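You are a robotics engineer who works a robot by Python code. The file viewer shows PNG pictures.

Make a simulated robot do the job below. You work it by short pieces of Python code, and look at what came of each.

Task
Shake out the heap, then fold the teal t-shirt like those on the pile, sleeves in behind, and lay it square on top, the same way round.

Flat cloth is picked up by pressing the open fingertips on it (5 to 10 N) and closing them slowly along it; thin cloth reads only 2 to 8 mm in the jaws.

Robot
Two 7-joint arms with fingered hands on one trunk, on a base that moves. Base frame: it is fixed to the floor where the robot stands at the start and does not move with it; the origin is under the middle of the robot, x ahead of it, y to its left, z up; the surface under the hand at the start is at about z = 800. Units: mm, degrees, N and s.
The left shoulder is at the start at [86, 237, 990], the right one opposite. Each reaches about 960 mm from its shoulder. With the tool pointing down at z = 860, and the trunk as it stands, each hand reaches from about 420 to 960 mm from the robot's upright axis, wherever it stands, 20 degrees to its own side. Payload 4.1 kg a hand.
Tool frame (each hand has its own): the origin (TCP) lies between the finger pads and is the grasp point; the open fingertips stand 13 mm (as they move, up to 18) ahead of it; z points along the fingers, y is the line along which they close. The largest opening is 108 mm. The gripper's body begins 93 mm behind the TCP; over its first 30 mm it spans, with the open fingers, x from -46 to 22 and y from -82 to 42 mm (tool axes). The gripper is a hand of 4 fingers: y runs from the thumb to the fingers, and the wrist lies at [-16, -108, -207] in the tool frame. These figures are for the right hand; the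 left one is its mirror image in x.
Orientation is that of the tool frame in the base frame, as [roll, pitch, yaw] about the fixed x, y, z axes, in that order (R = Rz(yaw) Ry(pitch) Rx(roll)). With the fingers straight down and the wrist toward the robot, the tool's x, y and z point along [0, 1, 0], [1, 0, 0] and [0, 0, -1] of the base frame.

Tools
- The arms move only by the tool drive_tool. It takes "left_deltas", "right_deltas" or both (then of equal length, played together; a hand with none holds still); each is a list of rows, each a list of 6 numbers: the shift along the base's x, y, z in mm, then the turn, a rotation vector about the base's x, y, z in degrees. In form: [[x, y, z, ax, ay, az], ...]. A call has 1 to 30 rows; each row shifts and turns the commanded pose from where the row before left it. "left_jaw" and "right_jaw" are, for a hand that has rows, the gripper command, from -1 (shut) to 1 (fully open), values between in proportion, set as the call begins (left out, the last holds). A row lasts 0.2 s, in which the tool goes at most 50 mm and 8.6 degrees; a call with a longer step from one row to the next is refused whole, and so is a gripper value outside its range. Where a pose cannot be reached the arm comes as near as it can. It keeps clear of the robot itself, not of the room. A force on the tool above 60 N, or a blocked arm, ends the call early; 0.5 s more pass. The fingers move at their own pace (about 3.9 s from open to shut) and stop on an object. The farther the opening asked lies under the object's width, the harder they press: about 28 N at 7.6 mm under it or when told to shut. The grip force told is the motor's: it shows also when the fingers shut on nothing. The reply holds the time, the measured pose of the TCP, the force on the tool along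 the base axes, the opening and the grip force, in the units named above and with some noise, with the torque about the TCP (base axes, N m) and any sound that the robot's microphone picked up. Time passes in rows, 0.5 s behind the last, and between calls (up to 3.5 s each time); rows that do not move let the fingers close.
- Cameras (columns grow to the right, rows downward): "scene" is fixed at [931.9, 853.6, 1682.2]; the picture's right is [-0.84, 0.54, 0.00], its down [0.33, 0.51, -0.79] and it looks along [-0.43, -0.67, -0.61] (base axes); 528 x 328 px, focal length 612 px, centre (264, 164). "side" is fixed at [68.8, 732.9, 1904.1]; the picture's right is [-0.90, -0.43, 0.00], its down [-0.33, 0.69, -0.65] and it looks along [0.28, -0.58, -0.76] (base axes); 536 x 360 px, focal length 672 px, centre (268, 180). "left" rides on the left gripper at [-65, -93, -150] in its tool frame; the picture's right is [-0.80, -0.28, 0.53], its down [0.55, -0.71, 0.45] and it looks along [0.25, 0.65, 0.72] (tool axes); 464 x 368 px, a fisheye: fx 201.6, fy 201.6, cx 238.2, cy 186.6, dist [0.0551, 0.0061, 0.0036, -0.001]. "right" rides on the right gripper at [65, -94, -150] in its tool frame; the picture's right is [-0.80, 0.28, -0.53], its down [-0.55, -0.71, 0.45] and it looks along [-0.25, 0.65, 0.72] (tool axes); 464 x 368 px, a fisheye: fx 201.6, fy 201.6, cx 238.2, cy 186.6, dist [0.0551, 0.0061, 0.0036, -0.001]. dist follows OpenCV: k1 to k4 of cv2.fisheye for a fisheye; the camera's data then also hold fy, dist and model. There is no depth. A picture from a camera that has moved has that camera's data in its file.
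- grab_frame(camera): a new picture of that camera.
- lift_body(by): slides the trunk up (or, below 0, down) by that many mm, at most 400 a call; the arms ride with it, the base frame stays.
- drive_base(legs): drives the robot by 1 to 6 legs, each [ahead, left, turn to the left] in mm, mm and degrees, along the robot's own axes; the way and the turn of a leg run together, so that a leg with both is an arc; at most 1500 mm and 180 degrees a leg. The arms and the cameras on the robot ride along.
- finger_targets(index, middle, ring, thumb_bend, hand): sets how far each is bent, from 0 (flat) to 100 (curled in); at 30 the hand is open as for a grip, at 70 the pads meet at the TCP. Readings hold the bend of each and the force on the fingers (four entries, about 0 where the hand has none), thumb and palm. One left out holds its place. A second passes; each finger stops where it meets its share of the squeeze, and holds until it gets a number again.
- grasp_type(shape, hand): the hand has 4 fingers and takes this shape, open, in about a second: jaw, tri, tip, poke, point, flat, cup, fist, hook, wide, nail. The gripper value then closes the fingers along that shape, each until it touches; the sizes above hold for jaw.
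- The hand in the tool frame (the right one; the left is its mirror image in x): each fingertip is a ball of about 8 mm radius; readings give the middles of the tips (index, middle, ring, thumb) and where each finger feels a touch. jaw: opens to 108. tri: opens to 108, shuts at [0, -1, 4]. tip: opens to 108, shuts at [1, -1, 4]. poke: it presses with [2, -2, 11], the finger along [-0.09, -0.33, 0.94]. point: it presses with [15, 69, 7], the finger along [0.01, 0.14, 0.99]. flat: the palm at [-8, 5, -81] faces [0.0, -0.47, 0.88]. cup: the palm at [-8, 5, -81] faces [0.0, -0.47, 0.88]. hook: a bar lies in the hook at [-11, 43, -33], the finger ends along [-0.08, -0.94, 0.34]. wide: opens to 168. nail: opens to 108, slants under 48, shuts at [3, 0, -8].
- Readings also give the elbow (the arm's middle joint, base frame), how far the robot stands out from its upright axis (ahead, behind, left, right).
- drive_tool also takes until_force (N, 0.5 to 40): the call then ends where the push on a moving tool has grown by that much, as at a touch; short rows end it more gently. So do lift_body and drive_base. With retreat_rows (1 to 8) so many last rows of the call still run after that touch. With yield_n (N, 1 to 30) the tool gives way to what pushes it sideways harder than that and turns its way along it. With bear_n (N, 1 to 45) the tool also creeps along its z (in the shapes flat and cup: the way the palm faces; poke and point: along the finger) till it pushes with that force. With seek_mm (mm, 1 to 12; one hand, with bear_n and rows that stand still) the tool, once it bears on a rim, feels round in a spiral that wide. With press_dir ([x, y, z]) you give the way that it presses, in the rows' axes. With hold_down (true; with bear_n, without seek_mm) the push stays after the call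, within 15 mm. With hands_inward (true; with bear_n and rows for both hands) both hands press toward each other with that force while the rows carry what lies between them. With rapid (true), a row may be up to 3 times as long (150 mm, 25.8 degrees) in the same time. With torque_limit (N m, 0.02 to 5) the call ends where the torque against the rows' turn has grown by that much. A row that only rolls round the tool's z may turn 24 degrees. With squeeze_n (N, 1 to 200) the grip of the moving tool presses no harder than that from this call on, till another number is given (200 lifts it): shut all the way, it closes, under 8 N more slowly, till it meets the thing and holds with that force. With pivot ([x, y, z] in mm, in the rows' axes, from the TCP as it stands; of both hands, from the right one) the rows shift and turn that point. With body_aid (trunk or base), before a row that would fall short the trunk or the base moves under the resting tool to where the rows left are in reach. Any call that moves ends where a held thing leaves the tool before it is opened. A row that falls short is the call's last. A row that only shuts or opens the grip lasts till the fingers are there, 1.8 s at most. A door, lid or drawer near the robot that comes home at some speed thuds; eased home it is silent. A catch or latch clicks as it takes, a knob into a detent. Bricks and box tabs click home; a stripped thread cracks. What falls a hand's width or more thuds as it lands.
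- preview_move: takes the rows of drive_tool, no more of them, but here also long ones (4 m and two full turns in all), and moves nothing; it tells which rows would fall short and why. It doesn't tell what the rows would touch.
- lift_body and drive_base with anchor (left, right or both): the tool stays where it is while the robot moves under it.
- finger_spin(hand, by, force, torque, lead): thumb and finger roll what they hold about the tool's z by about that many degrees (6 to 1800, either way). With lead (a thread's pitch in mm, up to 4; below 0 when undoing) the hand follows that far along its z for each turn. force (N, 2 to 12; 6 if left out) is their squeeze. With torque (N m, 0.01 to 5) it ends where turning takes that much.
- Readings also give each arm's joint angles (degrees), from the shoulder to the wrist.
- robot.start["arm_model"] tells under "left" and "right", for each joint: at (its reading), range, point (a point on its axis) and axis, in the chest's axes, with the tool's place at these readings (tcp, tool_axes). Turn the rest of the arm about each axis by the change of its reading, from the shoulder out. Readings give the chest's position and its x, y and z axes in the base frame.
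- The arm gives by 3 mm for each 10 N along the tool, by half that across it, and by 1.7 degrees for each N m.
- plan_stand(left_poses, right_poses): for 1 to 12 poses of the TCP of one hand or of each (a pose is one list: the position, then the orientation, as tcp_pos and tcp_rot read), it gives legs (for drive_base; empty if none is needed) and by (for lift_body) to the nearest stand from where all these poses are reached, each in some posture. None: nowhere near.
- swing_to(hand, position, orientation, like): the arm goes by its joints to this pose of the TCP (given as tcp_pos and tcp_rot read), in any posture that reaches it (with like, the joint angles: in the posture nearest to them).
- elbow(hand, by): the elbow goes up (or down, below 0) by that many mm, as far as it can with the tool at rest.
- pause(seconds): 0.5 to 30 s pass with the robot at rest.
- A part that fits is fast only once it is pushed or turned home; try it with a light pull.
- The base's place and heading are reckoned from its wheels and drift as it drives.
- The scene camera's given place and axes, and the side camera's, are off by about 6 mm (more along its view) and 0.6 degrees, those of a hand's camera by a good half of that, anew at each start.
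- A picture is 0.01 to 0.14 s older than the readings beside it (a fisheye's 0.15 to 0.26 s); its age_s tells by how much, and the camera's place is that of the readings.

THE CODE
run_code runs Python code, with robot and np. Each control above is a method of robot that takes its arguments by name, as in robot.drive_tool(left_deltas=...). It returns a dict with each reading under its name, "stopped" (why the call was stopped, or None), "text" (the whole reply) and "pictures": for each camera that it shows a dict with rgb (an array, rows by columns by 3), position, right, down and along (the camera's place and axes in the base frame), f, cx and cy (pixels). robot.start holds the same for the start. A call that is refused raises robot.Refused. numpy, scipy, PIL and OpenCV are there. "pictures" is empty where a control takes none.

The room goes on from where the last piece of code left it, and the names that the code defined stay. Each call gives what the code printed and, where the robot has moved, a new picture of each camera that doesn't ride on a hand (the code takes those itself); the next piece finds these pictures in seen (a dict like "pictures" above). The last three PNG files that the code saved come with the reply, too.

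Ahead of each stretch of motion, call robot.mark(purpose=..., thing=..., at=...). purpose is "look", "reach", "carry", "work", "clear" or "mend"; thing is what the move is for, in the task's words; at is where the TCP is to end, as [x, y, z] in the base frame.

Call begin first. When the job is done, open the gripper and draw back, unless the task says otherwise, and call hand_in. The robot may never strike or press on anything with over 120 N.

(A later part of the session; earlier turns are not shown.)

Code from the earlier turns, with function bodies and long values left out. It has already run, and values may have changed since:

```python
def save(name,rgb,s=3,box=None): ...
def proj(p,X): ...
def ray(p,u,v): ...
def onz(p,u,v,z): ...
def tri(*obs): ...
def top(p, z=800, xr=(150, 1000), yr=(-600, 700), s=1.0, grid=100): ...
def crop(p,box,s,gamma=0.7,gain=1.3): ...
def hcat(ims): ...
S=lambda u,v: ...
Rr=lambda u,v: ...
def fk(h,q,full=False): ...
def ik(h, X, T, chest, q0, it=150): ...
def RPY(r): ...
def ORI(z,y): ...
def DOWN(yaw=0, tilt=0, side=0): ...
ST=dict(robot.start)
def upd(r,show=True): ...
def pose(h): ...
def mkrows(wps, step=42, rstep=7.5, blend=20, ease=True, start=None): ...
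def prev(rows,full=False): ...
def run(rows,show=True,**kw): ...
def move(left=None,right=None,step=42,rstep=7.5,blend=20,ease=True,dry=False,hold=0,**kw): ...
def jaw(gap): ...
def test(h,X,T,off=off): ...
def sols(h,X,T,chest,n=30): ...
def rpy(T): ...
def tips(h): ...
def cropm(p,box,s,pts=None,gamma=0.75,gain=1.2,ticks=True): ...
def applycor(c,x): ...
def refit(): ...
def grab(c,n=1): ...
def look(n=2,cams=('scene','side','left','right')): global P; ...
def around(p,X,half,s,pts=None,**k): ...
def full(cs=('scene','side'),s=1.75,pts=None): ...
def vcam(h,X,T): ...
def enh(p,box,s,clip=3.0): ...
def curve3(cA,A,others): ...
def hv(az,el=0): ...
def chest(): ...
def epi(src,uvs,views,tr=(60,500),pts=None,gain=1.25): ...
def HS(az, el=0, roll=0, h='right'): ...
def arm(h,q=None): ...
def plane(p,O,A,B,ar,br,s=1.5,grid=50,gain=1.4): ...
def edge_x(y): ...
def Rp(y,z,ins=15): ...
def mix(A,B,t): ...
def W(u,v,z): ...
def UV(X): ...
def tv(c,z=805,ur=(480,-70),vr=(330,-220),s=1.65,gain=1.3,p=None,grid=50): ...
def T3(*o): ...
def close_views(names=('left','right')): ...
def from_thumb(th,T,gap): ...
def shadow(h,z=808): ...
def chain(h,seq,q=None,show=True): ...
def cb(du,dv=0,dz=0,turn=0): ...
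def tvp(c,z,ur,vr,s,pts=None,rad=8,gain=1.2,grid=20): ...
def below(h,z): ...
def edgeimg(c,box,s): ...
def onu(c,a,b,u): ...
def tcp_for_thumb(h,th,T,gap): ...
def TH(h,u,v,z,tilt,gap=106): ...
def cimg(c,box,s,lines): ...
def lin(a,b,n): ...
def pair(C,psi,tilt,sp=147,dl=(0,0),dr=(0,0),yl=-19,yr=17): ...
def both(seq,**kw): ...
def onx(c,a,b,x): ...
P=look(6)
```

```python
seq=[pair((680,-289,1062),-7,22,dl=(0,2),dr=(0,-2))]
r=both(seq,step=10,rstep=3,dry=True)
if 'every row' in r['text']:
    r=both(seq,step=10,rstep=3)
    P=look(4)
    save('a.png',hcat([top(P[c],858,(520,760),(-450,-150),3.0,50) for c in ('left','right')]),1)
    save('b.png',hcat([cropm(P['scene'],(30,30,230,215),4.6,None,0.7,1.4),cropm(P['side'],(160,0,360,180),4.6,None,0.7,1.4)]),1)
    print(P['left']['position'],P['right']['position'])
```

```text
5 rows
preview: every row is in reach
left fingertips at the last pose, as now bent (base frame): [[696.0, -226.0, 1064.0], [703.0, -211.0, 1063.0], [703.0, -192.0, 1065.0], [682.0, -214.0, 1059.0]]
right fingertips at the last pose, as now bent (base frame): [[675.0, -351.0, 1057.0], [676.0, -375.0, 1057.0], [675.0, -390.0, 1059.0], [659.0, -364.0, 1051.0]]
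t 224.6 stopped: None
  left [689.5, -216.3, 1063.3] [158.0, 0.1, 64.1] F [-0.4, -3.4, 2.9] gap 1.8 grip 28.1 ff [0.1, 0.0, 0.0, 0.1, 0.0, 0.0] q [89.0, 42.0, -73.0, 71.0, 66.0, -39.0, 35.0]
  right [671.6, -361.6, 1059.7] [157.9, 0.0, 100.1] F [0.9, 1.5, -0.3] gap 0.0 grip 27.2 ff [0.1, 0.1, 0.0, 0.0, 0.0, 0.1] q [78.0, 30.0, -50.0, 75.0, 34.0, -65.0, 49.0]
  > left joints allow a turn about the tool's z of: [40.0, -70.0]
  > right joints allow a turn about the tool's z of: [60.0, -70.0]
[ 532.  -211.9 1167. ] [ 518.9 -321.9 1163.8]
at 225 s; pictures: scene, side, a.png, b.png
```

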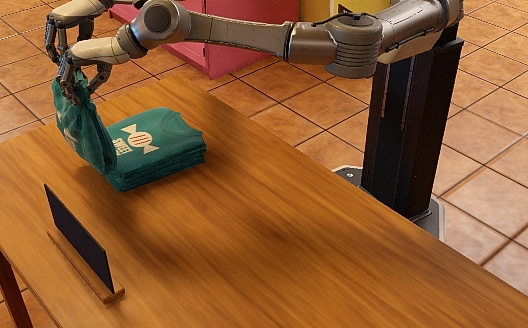

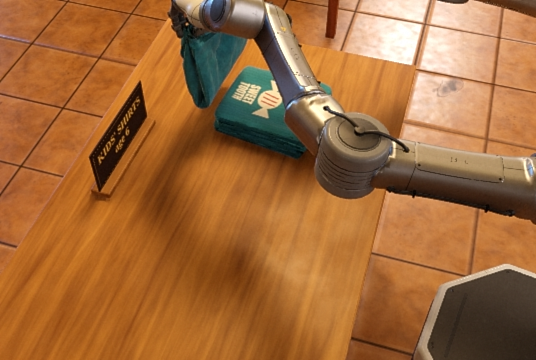

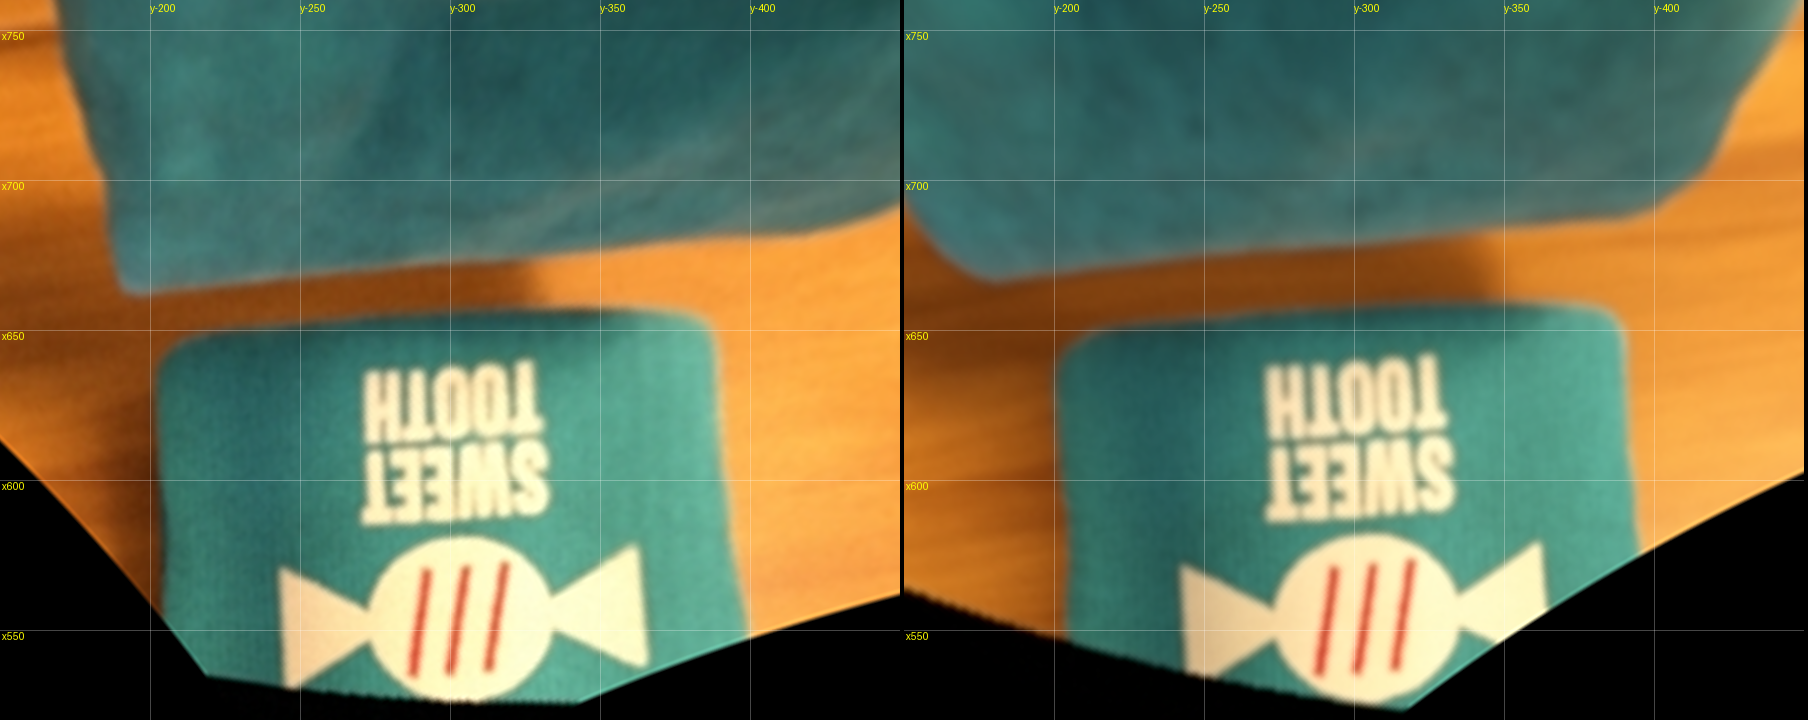

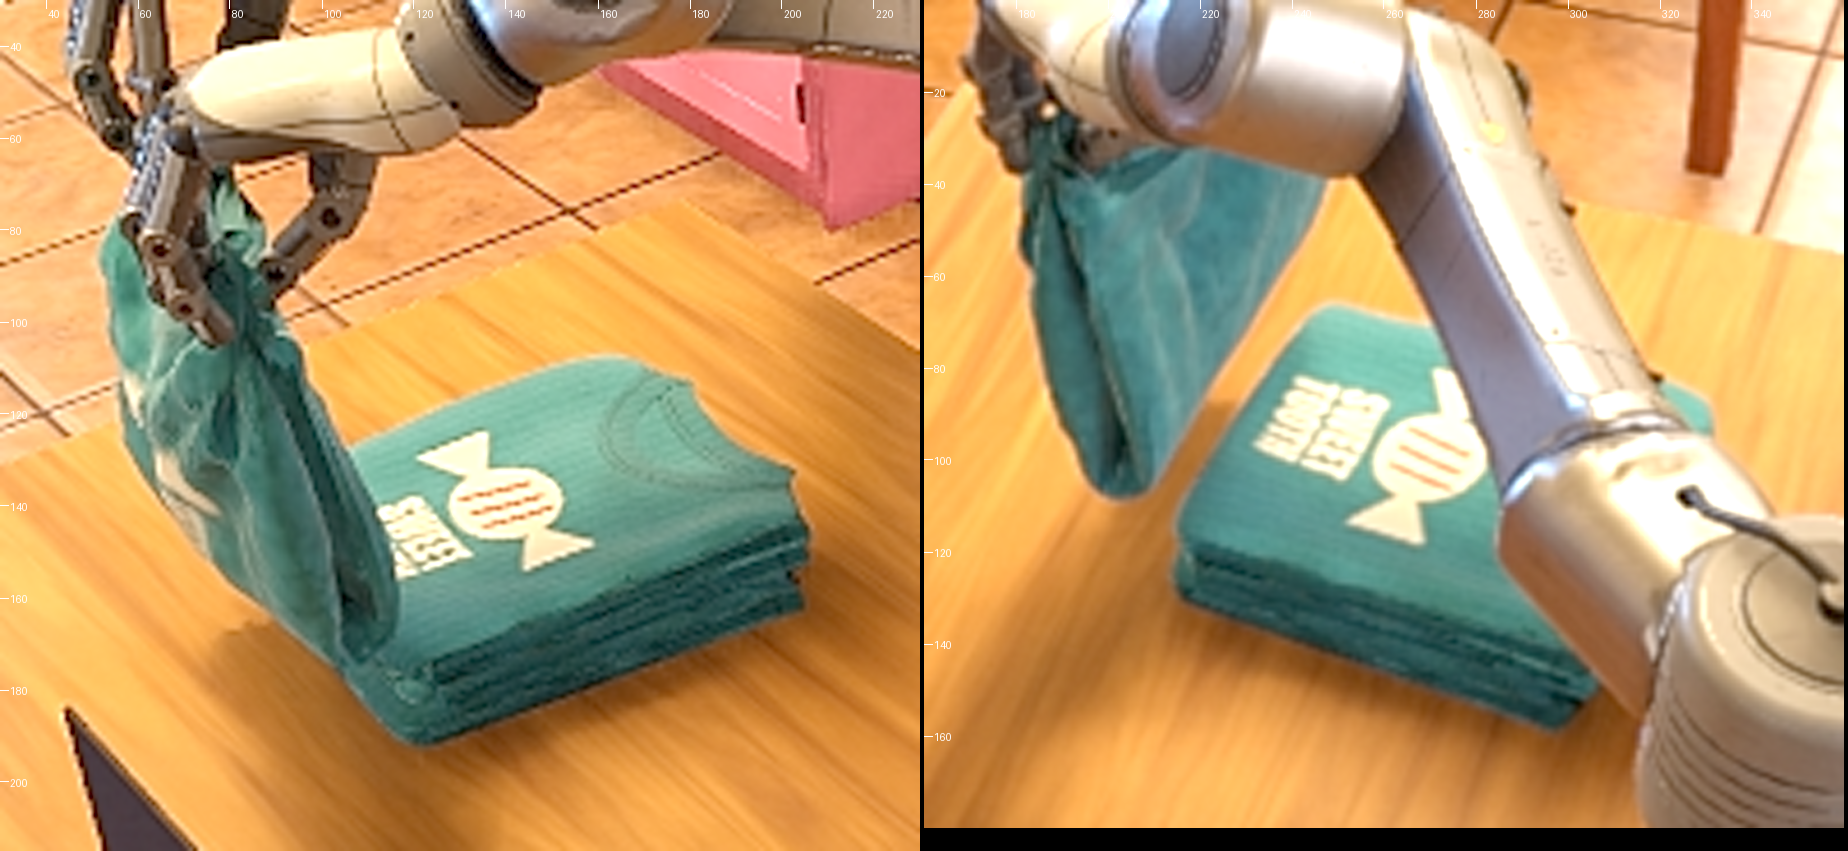

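```python
seq=[pair((671,-286,1042),-7,24,dl=(0,2),dr=(0,-2)),pair((628,-290,1038),-5.5,30,dl=(0,2),dr=(0,-2)),pair((576,-296,1002),-2.5,40,dl=(0,1),dr=(0,-1)),pair((526,-301,955),0.5,50)]
r=both(seq,step=15,rstep=4,blend=10,dry=True)
if 'every row' in r['text']:
    r=both(seq,step=15,rstep=4,blend=10)
    P=look(4)
    save('a.png',hcat([cropm(P['left'],(170,100,464,368),3.1,None,0.7,1.3),cropm(P['right'],(10,100,304,368),3.1,None,0.7,1.3)]),1)
    save('b.png',hcat([cropm(P['scene'],(60,50,230,205),5.5,None,0.7,1.4),cropm(P['side'],(190,20,360,175),5.5,None,0.7,1.4)]),1)
```

```text
15 rows
preview: every row is in reach
left fingertips at the last pose, as now bent (base frame): [[531.0, -236.0, 961.0], [537.0, -220.0, 959.0], [534.0, -202.0, 957.0], [521.0, -228.0, 948.0]]
right fingertips at the last pose, as now bent (base frame): [[529.0, -364.0, 956.0], [534.0, -386.0, 954.0], [534.0, -402.0, 954.0], [521.0, -377.0, 943.0]]
t 229.1 stopped: None
  left [523.9, -227.6, 955.1] [129.8, 0.1, 71.2] F [2.1, -1.5, 0.1] gap 1.6 grip 27.6 ff [0.0, 0.1, 0.0, 0.0, 0.0, 0.0] q [46.0, 43.0, -55.0, 109.0, -20.0, -48.0, 81.0]
  right [526.0, -374.9, 955.1] [130.2, -0.1, 107.3] F [1.7, 0.7, -2.1] gap 0.0 grip 28.2 ff [0.0, 0.0, 0.0, 0.1, 0.0, 0.0] q [41.0, 36.0, -47.0, 109.0, -17.0, -49.0, 68.0]
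  > left joints allow a turn about the tool's z of: [280.0, -130.0]
  > right joints allow a turn about the tool's z of: [120.0, -270.0]
at 229 s; pictures: scene, side, a.png, b.png
```

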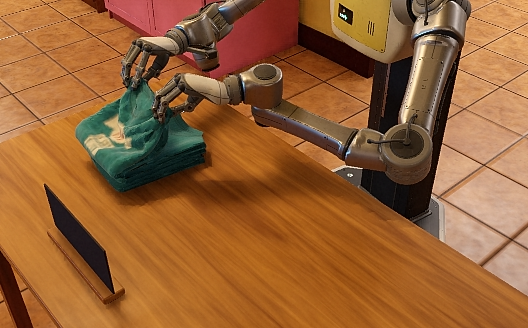

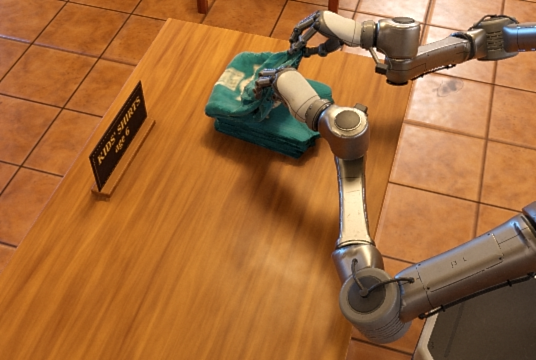

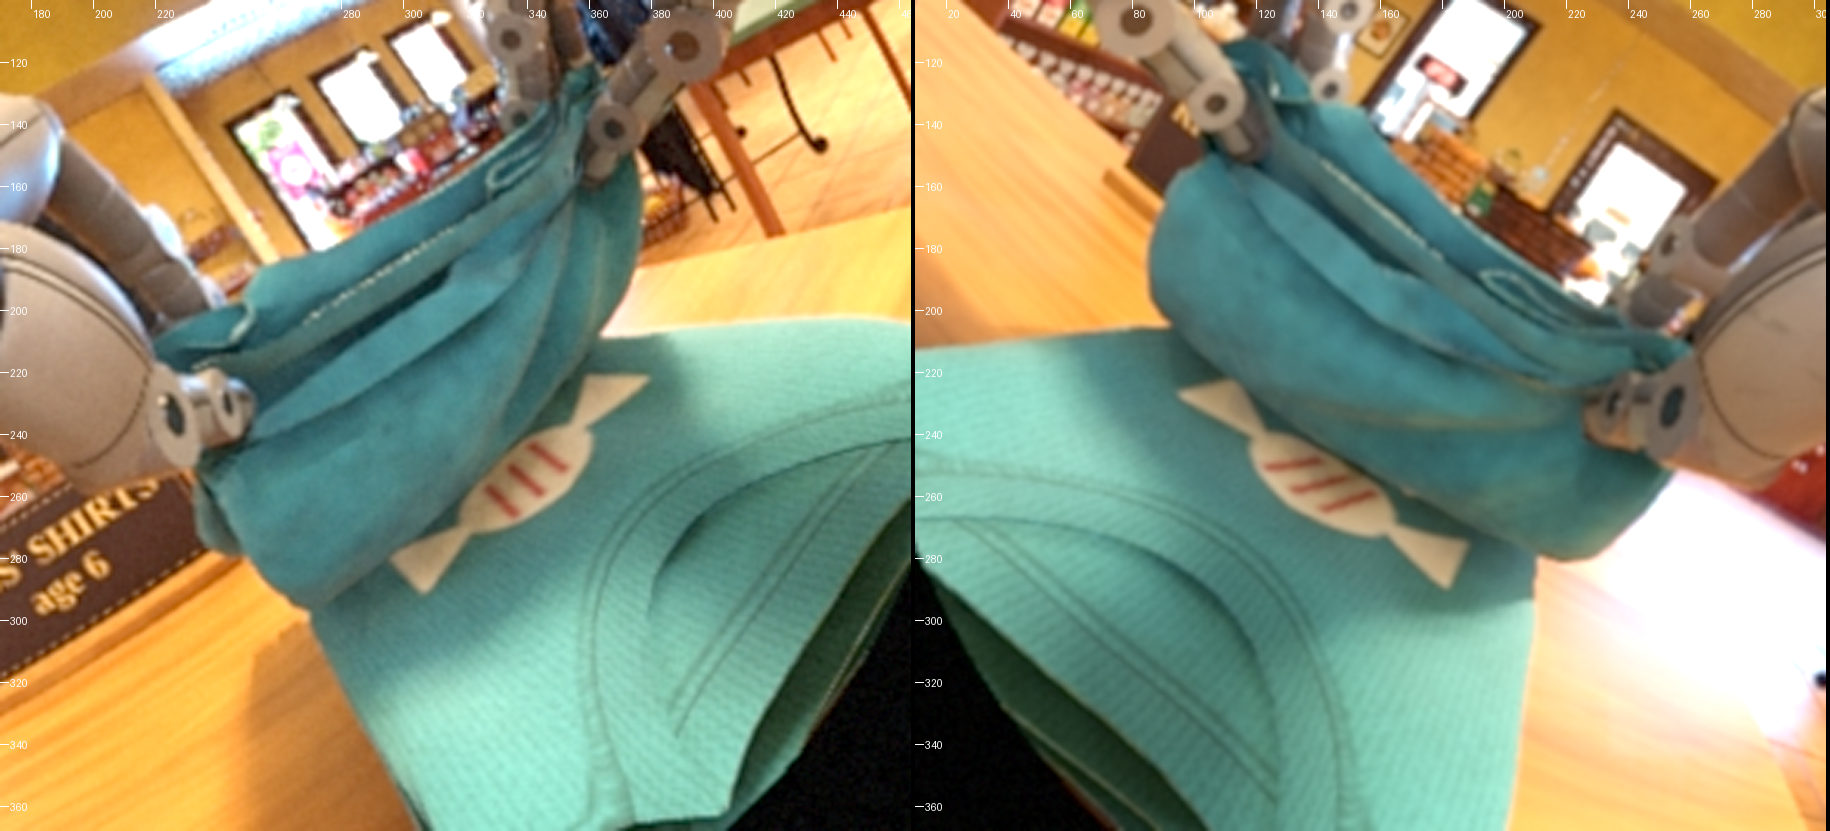

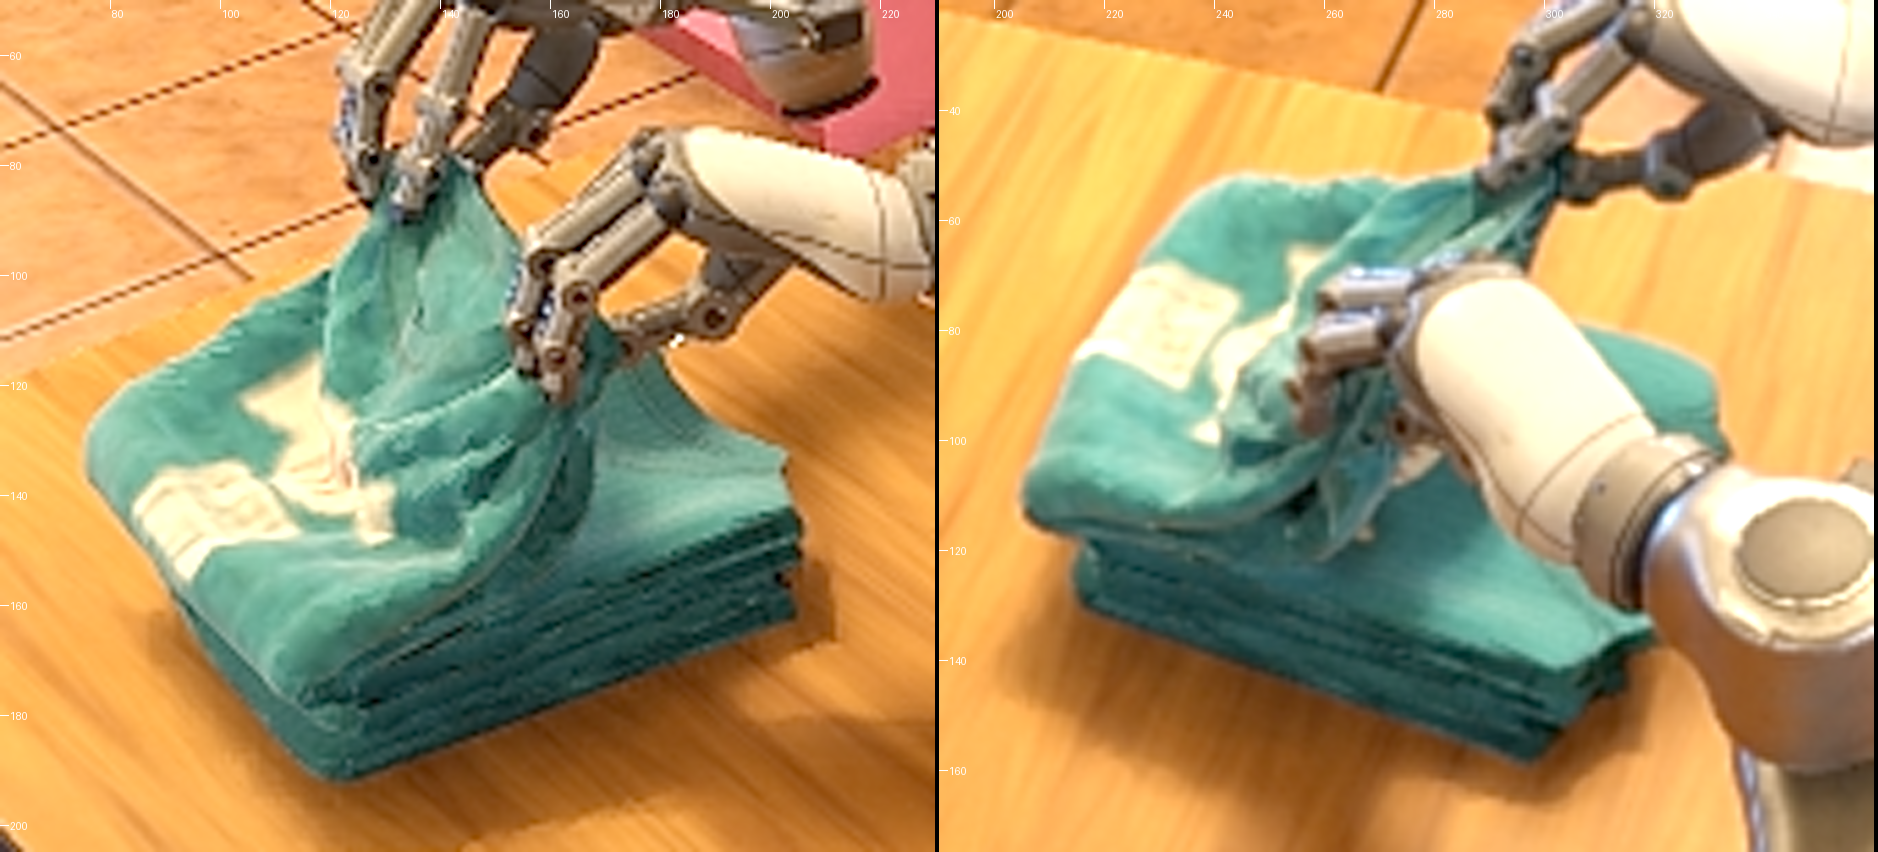

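```python
save('c.png',hcat([top(P[c],855,(380,620),(-450,-160),3.0,50) for c in ('left','right')]),1)
seq=[pair((492,-304,917),2.5,56),pair((470,-306,893),3.6,60)]
r=both(seq,step=12,rstep=3,blend=8,dry=True)
if 'every row' in r['text']:
    r=both(seq,step=12,rstep=3,blend=8)
    P=look(4)
    save('a.png',hcat([cropm(P['left'],(170,100,464,368),3.1,None,0.7,1.3),cropm(P['right'],(10,100,304,368),3.1,None,0.7,1.3)]),1)
    save('b.png',hcat([cropm(P['scene'],(60,60,230,205),5.5,None,0.7,1.4),cropm(P['side'],(190,30,360,175),5.5,None,0.7,1.4)]),1)
```

```text
9 rows
preview: every row is in reach
left fingertips at the last pose, as now bent (base frame): [[472.0, -241.0, 900.0], [477.0, -224.0, 899.0], [474.0, -206.0, 895.0], [464.0, -233.0, 886.0]]
right fingertips at the last pose, as now bent (base frame): [[478.0, -367.0, 895.0], [483.0, -390.0, 893.0], [484.0, -406.0, 892.0], [471.0, -381.0, 881.0]]
t 232.7 stopped: stopped in row 9 (left hand): the arm was blocked (forearm on something outside); the commanded pose is now the measured one
  left [464.8, -232.8, 915.6] [118.9, -0.4, 74.9] F [2.1, -1.3, 0.0] gap 1.6 grip 28.0 ff [0.1, 0.0, 0.1, 0.0, 0.0, 0.1] q [31.0, 36.0, -52.0, 110.0, -49.0, -48.0, 88.0]
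  right [474.8, -379.4, 893.4] [119.8, 0.0, 110.4] F [0.5, 0.0, -1.4] gap 0.0 grip 27.4 ff [0.0, 0.0, 0.1, 0.0, 0.1, 0.1] q [22.0, 29.0, -39.0, 106.0, -46.0, -29.0, 79.0]
  > left joints allow a turn about the tool's z of: [220.0, -90.0]
  > right joints allow a turn about the tool's z of: [60.0, -330.0]
  > the left forearm leant on something, up to 68 N
  > hardest press of base, trunk or arm so far: 68 N
  > stops so far: 1
  > stopped in row 9 (left hand): the arm was blocked (forearm on something outside); the commanded pose is now the measured one
at 233 s; hardest press of base, trunk or arm so far: 68 N; pictures: scene, side, c.png, a.png, b.png
```

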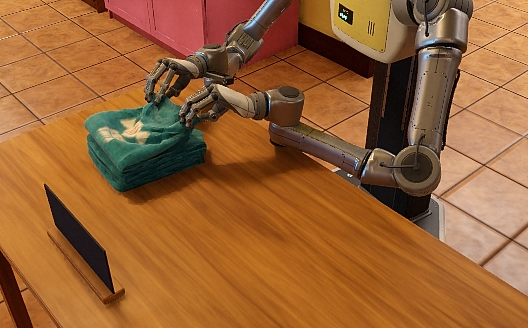

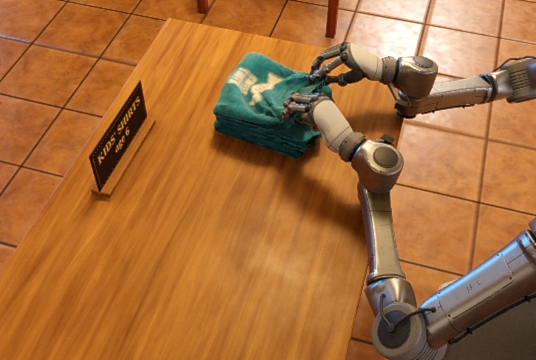

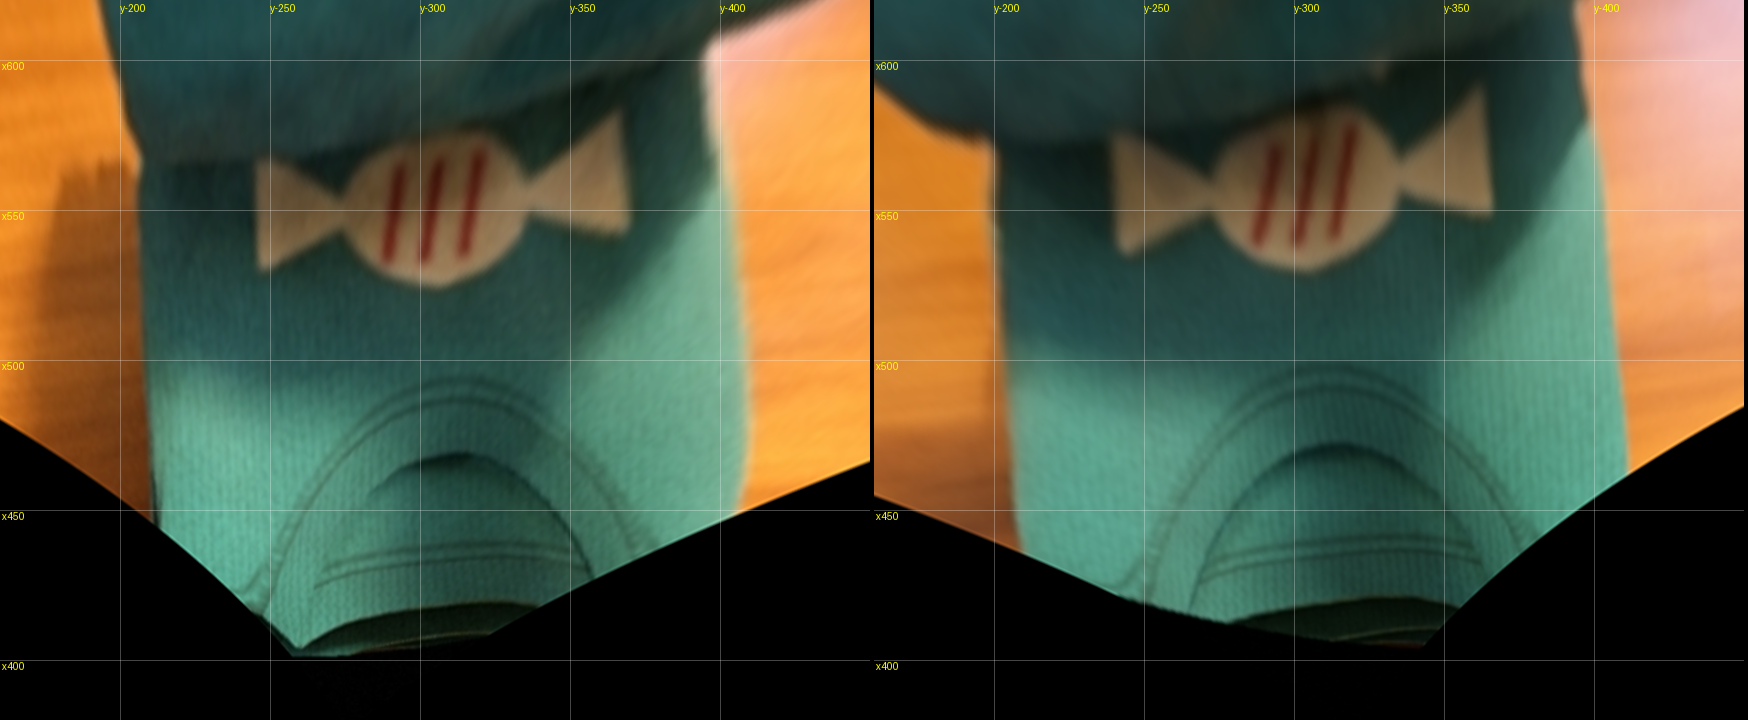

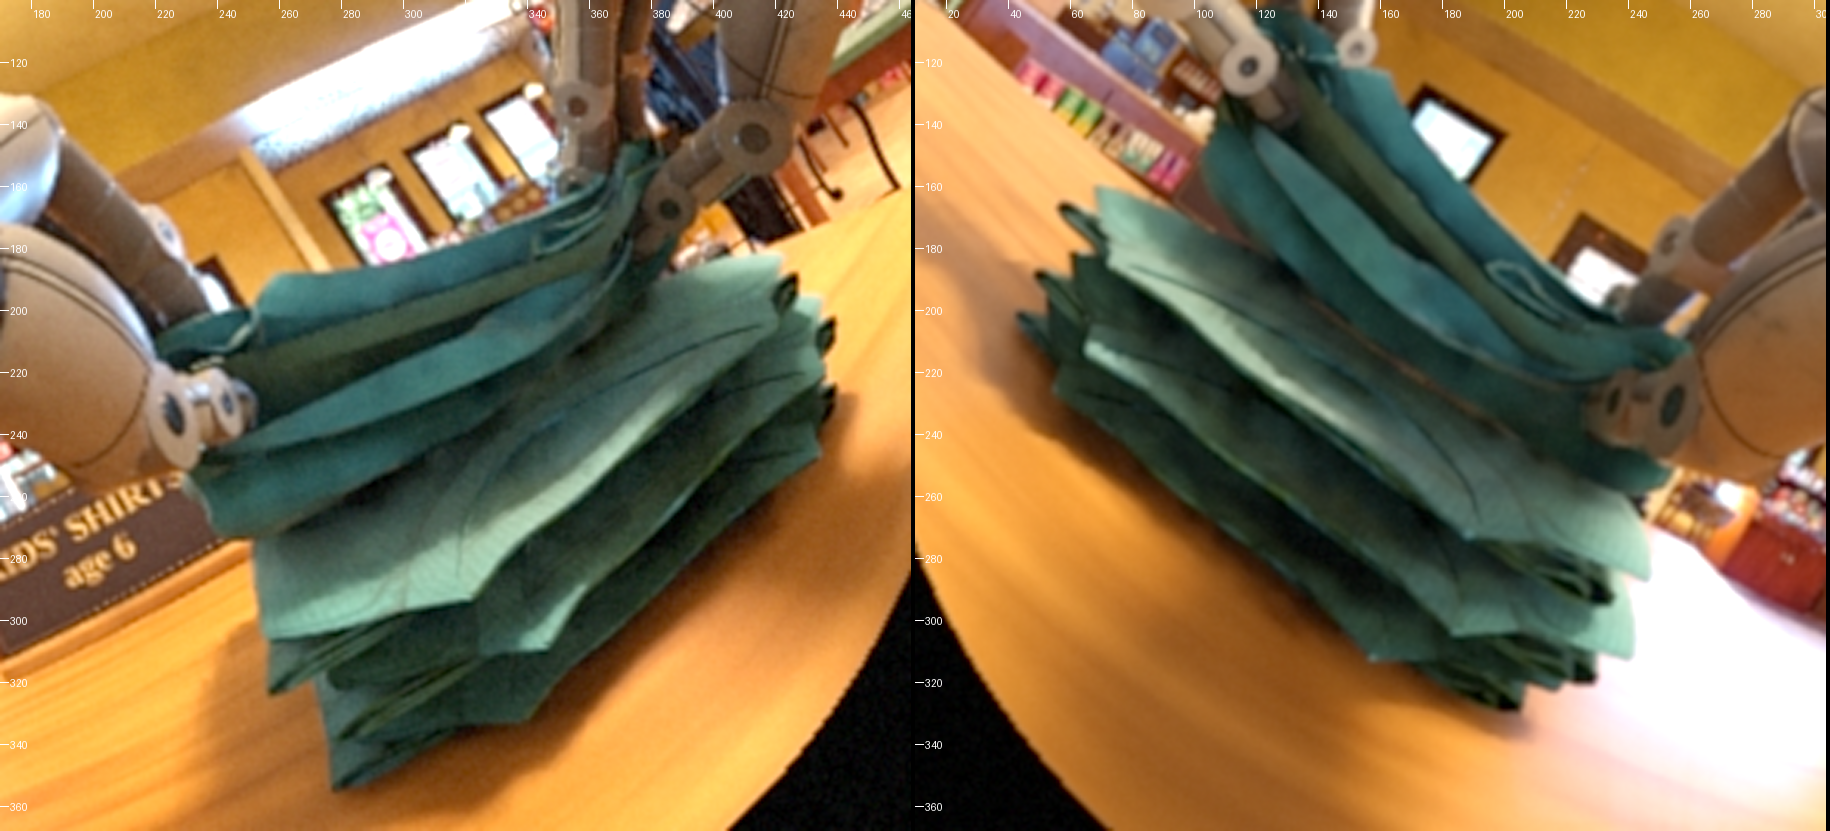

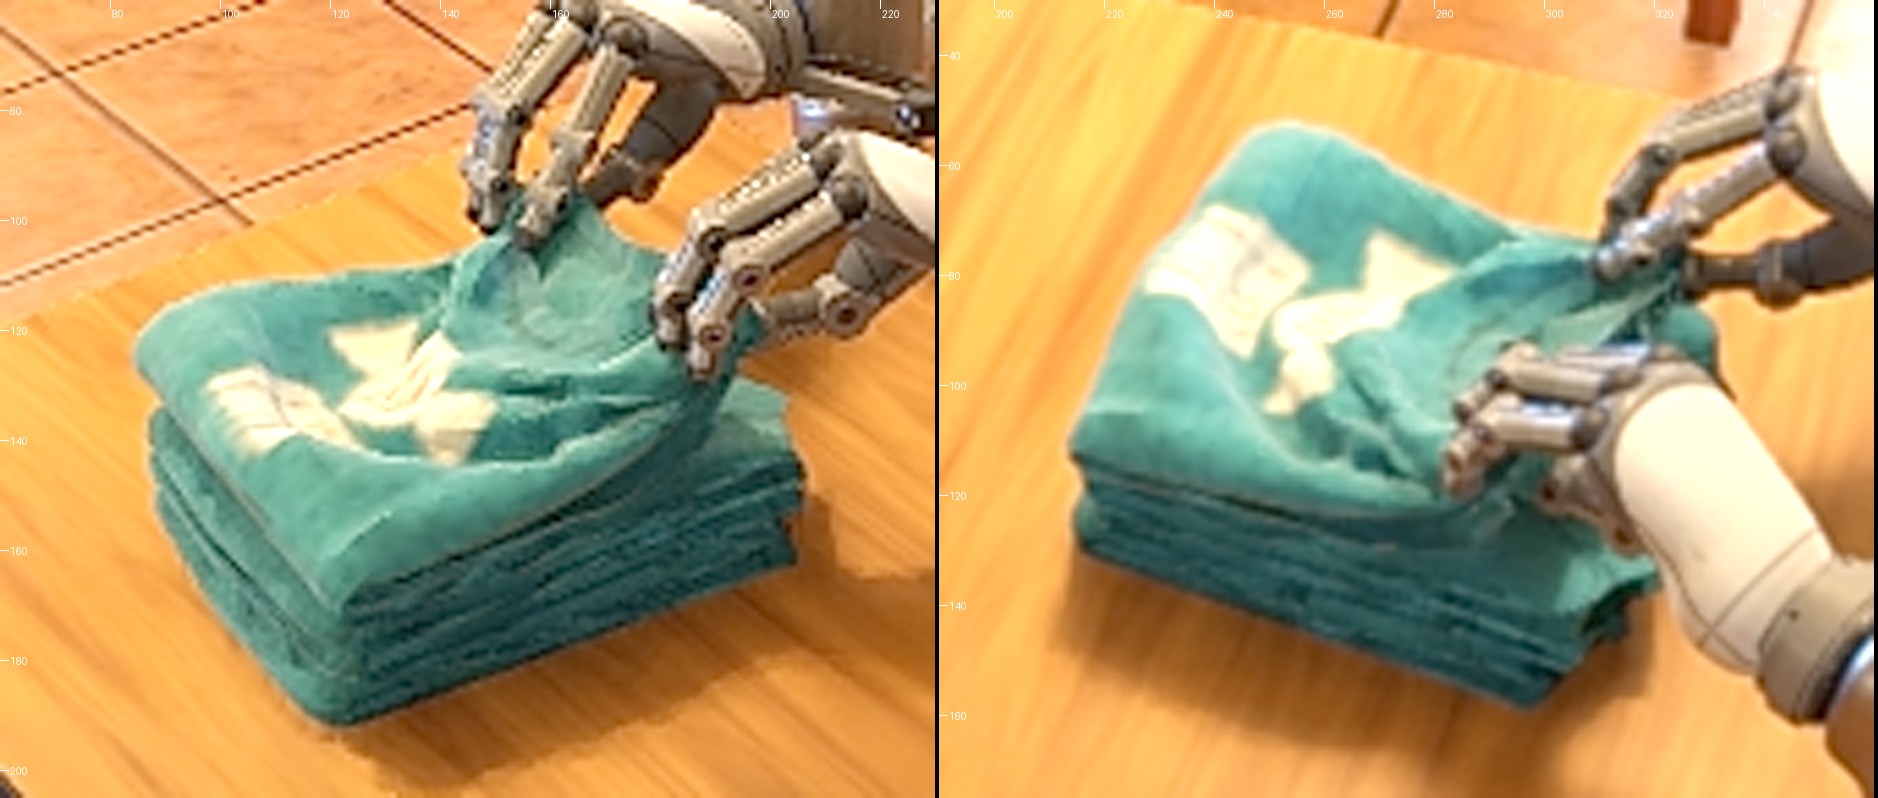

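```python
print(ST['left_elbow'],ST['right_elbow'],ST['chest position'])
for h in ('left','right'):
    a=arm(h); print(h,[UV(x).round().tolist() for x in a[3:]])
c2=chest()
for h,i in (('left',0),('right',1)):
    qs=chain(h,[pair((468,-306,906),3.6,50)[i]+(c2,),pair((466,-306,897),3.6,40)[i]+(c2,),pair((455,-307,884),3.6,38)[i]+(c2,),pair((390,-310,895),3.6,36)[i]+(c2,)])
    for q in qs: print('   ',[UV(x).round().tolist() for x in arm(h,q)[3:]])
save('a.png',hcat([cropm(P['scene'],(230,70,450,210),4.2,None,0.8,1.3),cropm(P['side'],(330,40,500,360),2.6,None,0.8,1.3)]),1)
save('b.png',hcat([top(P[c],880,(380,700),(-450,-150),3.0,50) for c in ('scene','side')]),1)
```

```text
[80.0, 125.0, 843.0] [35.0, -699.0, 798.0] [-205.4, -301.1, 1103.1]
left [[-95.0, 142.0, 845.0], [-40.0, 47.0, 835.0], [20.0, -161.0, 924.0], [69.0, -183.0, 932.0]]
right [[-265.0, -666.0, 798.0], [-170.0, -609.0, 795.0], [-11.0, -479.0, 906.0], [42.0, -468.0, 913.0]]
left [ 227.7 -271.6  906. ] [36.0, 39.0, -56.0, 115.0, -29.0, -55.0, 79.0] 0.0 0.0
left [ 225.7 -271.3  897. ] [41.0, 41.0, -58.0, 118.0, -14.0, -62.0, 74.0] 0.2 0.0
left [ 214.7 -270.6  884. ] [40.0, 41.0, -59.0, 119.0, -13.0, -64.0, 74.0] 0.0 0.0
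left [ 150.  -263.4  895. ] [39.0, 42.0, -61.0, 131.0, -13.0, -75.0, 72.0] 0.2 0.0
    [[-71.0, 147.0, 872.0], [-25.0, 46.0, 865.0], [27.0, -162.0, 956.0], [77.0, -185.0, 953.0]]
    [[-49.0, 146.0, 898.0], [-10.0, 43.0, 895.0], [35.0, -168.0, 986.0], [84.0, -190.0, 974.0]]
    [[-52.0, 148.0, 895.0], [-15.0, 44.0, 891.0], [28.0, -168.0, 980.0], [76.0, -190.0, 966.0]]
    [[-61.0, 156.0, 889.0], [-43.0, 46.0, 893.0], [-34.0, -162.0, 999.0], [14.0, -184.0, 983.0]]
right [ 213.9 -418.   906. ] [32.0, 38.0, -48.0, 114.0, -25.0, -44.0, 71.0] 0.0 0.0
right [ 211.9 -417.6  897. ] [38.0, 42.0, -53.0, 117.0, -9.0, -53.0, 68.0] 0.2 0.0
right [ 200.9 -416.9  884. ] [37.0, 42.0, -54.0, 119.0, -9.0, -55.0, 67.0] 0.0 0.0
right [ 136.2 -409.7  895. ] [35.0, 45.0, -55.0, 131.0, -8.0, -65.0, 67.0] 0.1 0.0
    [[-226.0, -711.0, 853.0], [-144.0, -638.0, 853.0], [-6.0, -480.0, 956.0], [47.0, -468.0, 953.0]]
    [[-200.0, -728.0, 890.0], [-125.0, -647.0, 890.0], [3.0, -477.0, 986.0], [56.0, -466.0, 973.0]]
    [[-206.0, -730.0, 888.0], [-131.0, -648.0, 887.0], [-4.0, -475.0, 980.0], [48.0, -465.0, 966.0]]
    [[-224.0, -744.0, 888.0], [-163.0, -652.0, 893.0], [-66.0, -467.0, 999.0], [-14.0, -458.0, 983.0]]
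at 233 s; hardest press of base, trunk or arm so far: 68 N; pictures: a.png, b.png
```

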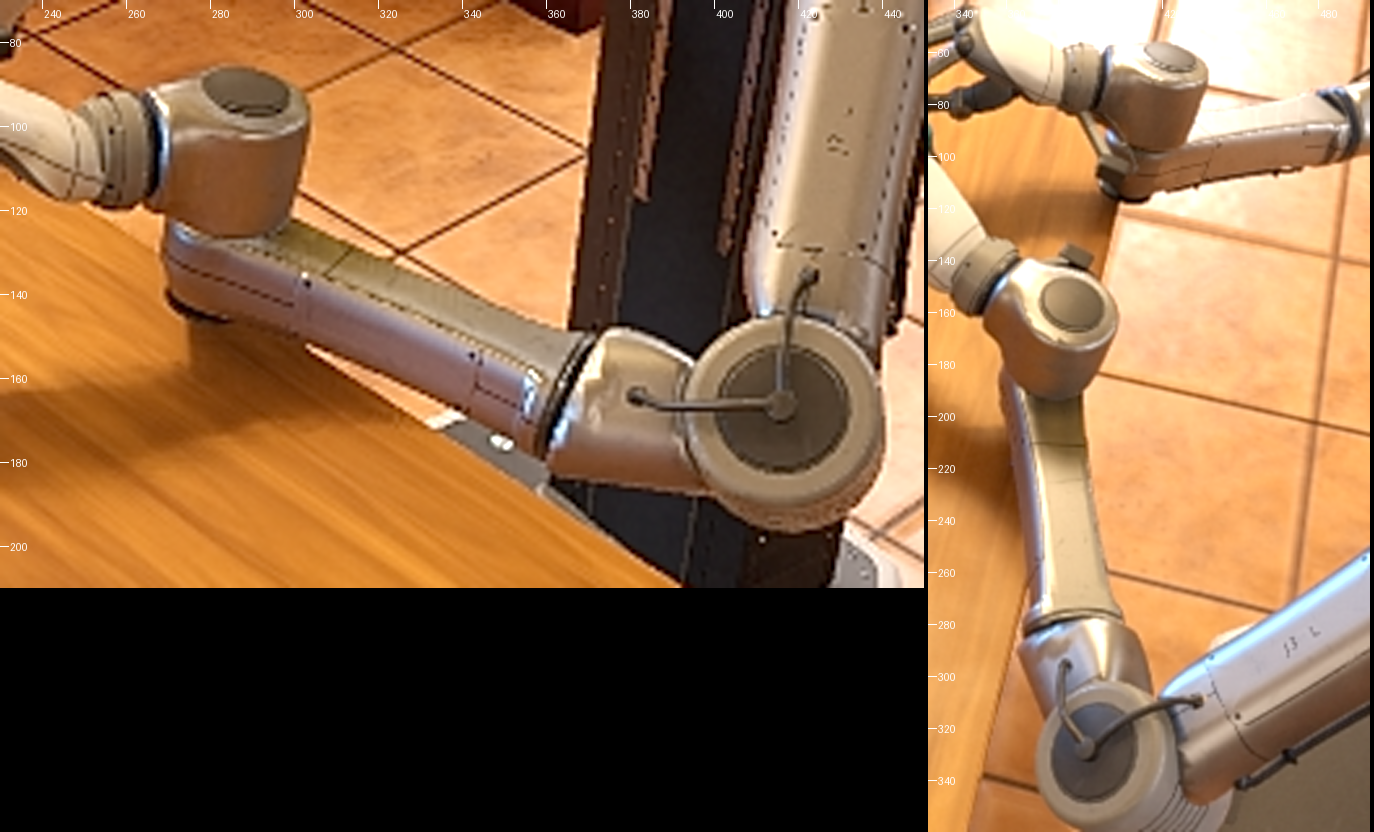

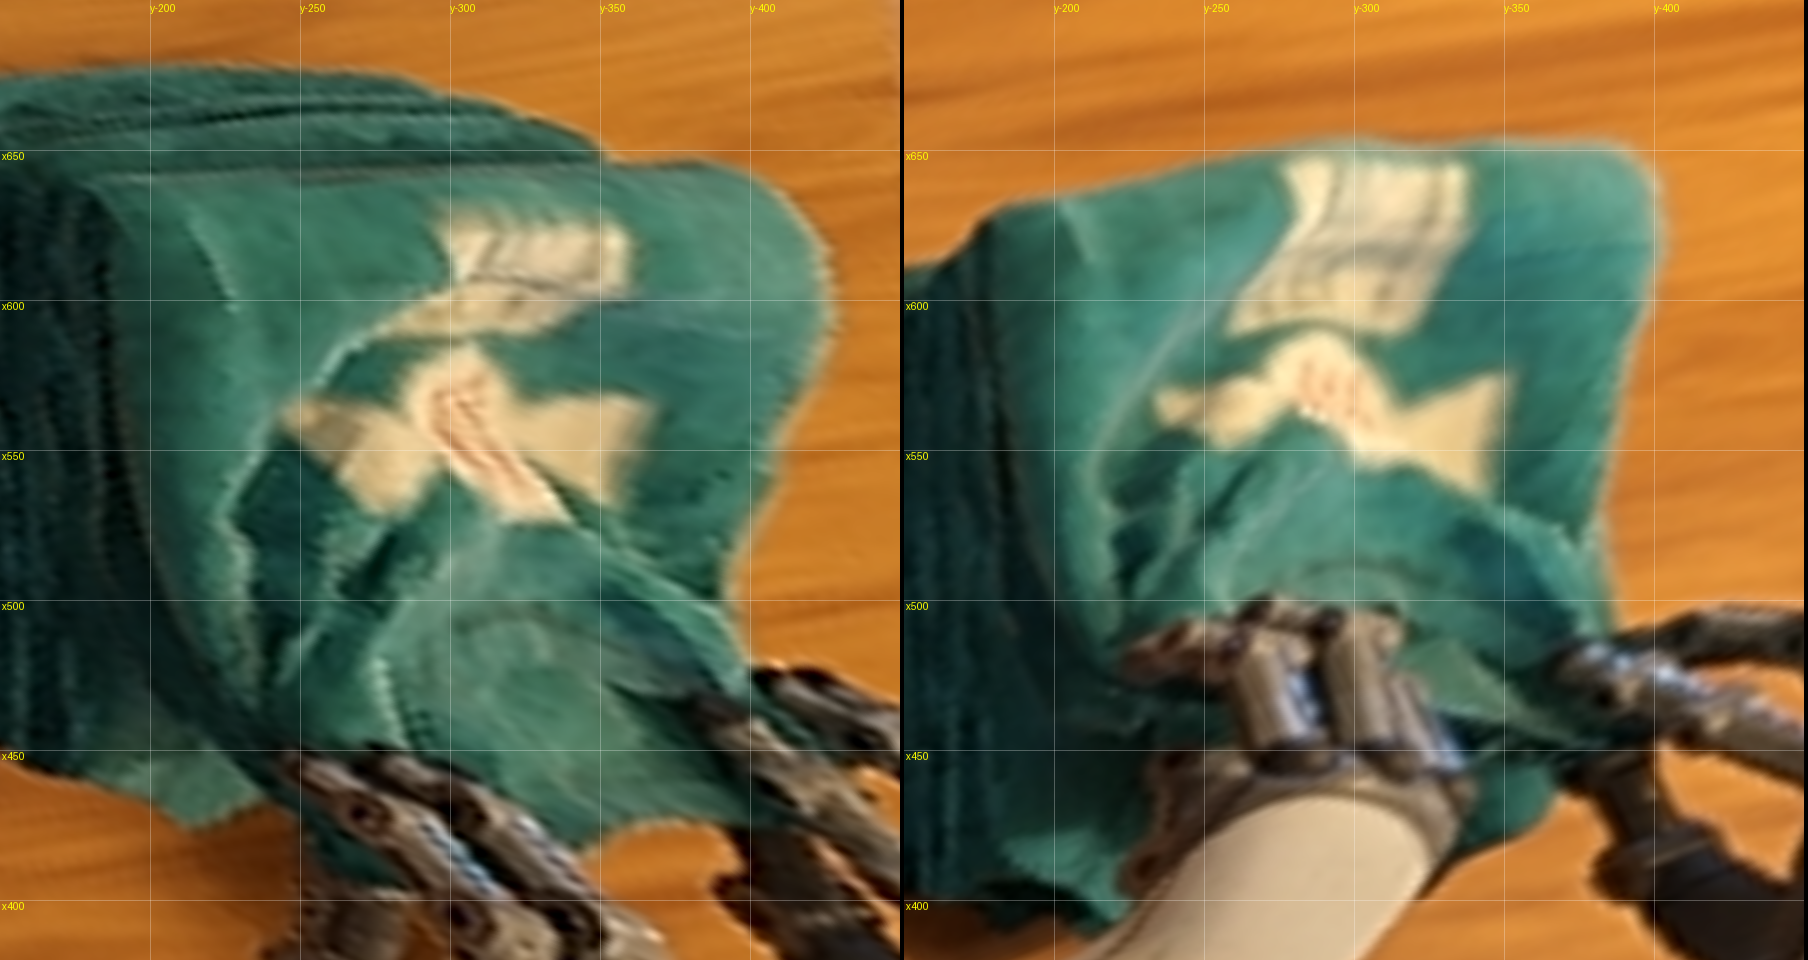

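```python
seq=[pair((468,-307,906),3.6,50),pair((465,-308,896),3.6,42),pair((461,-309,885),3.6,40)]
r=both(seq,step=8,rstep=3,blend=4,dry=True)
if 'every row' in r['text']:
    r=both(seq,step=8,rstep=3,blend=4)
    print(ST['left_elbow'],ST['right_elbow'])
    for h in ('left','right'): print(h,[UV(x).round().tolist() for x in arm(h)[3:]],tips(h).round().tolist())
    P=look(4)
    save('a.png',hcat([cropm(P['left'],(170,100,464,368),3.1,None,0.7,1.3),cropm(P['right'],(10,100,304,368),3.1,None,0.7,1.3)]),1)
    save('b.png',hcat([cropm(P['scene'],(60,60,230,205),5.5,None,0.7,1.4),cropm(P['side'],(190,30,360,175),5.5,None,0.7,1.4)]),1)
```

```text
10 rows
preview: every row is in reach
left fingertips at the last pose, as now bent (base frame): [[464.0, -244.0, 889.0], [469.0, -228.0, 887.0], [465.0, -209.0, 887.0], [452.0, -236.0, 879.0]]
right fingertips at the last pose, as now bent (base frame): [[470.0, -369.0, 885.0], [474.0, -393.0, 883.0], [475.0, -409.0, 884.0], [459.0, -384.0, 875.0]]
t 239.1 stopped: None
  left [456.0, -235.1, 885.5] [140.1, -0.1, 74.7] F [2.3, 0.1, 0.3] gap 1.2 grip 27.8 ff [0.0, 0.1, 0.0, 0.0, 0.1, 0.0] q [40.0, 40.0, -58.0, 119.0, -16.0, -63.0, 74.0]
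  right [465.4, -382.4, 885.3] [139.7, -0.2, 110.5] F [1.4, 1.7, -0.2] gap 0.0 grip 28.2 ff [0.1, 0.0, 0.0, 0.0, 0.0, 0.0] q [36.0, 42.0, -53.0, 118.0, -12.0, -52.0, 68.0]
  > left joints allow a turn about the tool's z of: [250.0, -100.0]
  > right joints allow a turn about the tool's z of: [110.0, -260.0]
  > hardest press of base, trunk or arm so far: 68 N
  > stops so far: 1
[119.1, 135.0, 888.0] [100.0, -753.0, 883.0]
left [[-55.0, 145.0, 890.0], [-18.0, 42.0, 887.0], [27.0, -168.0, 979.0], [76.0, -190.0, 967.0]] [[464.0, -244.0, 889.0], [469.0, -227.0, 887.0], [465.0, -209.0, 887.0], [451.0, -236.0, 879.0]]
right [[-208.0, -728.0, 884.0], [-132.0, -648.0, 883.0], [-4.0, -478.0, 977.0], [48.0, -467.0, 966.0]] [[470.0, -369.0, 886.0], [474.0, -393.0, 883.0], [474.0, -409.0, 885.0], [460.0, -383.0, 875.0]]
at 239 s; hardest press of base, trunk or arm so far: 68 N; pictures: scene, side, a.png, b.png
```

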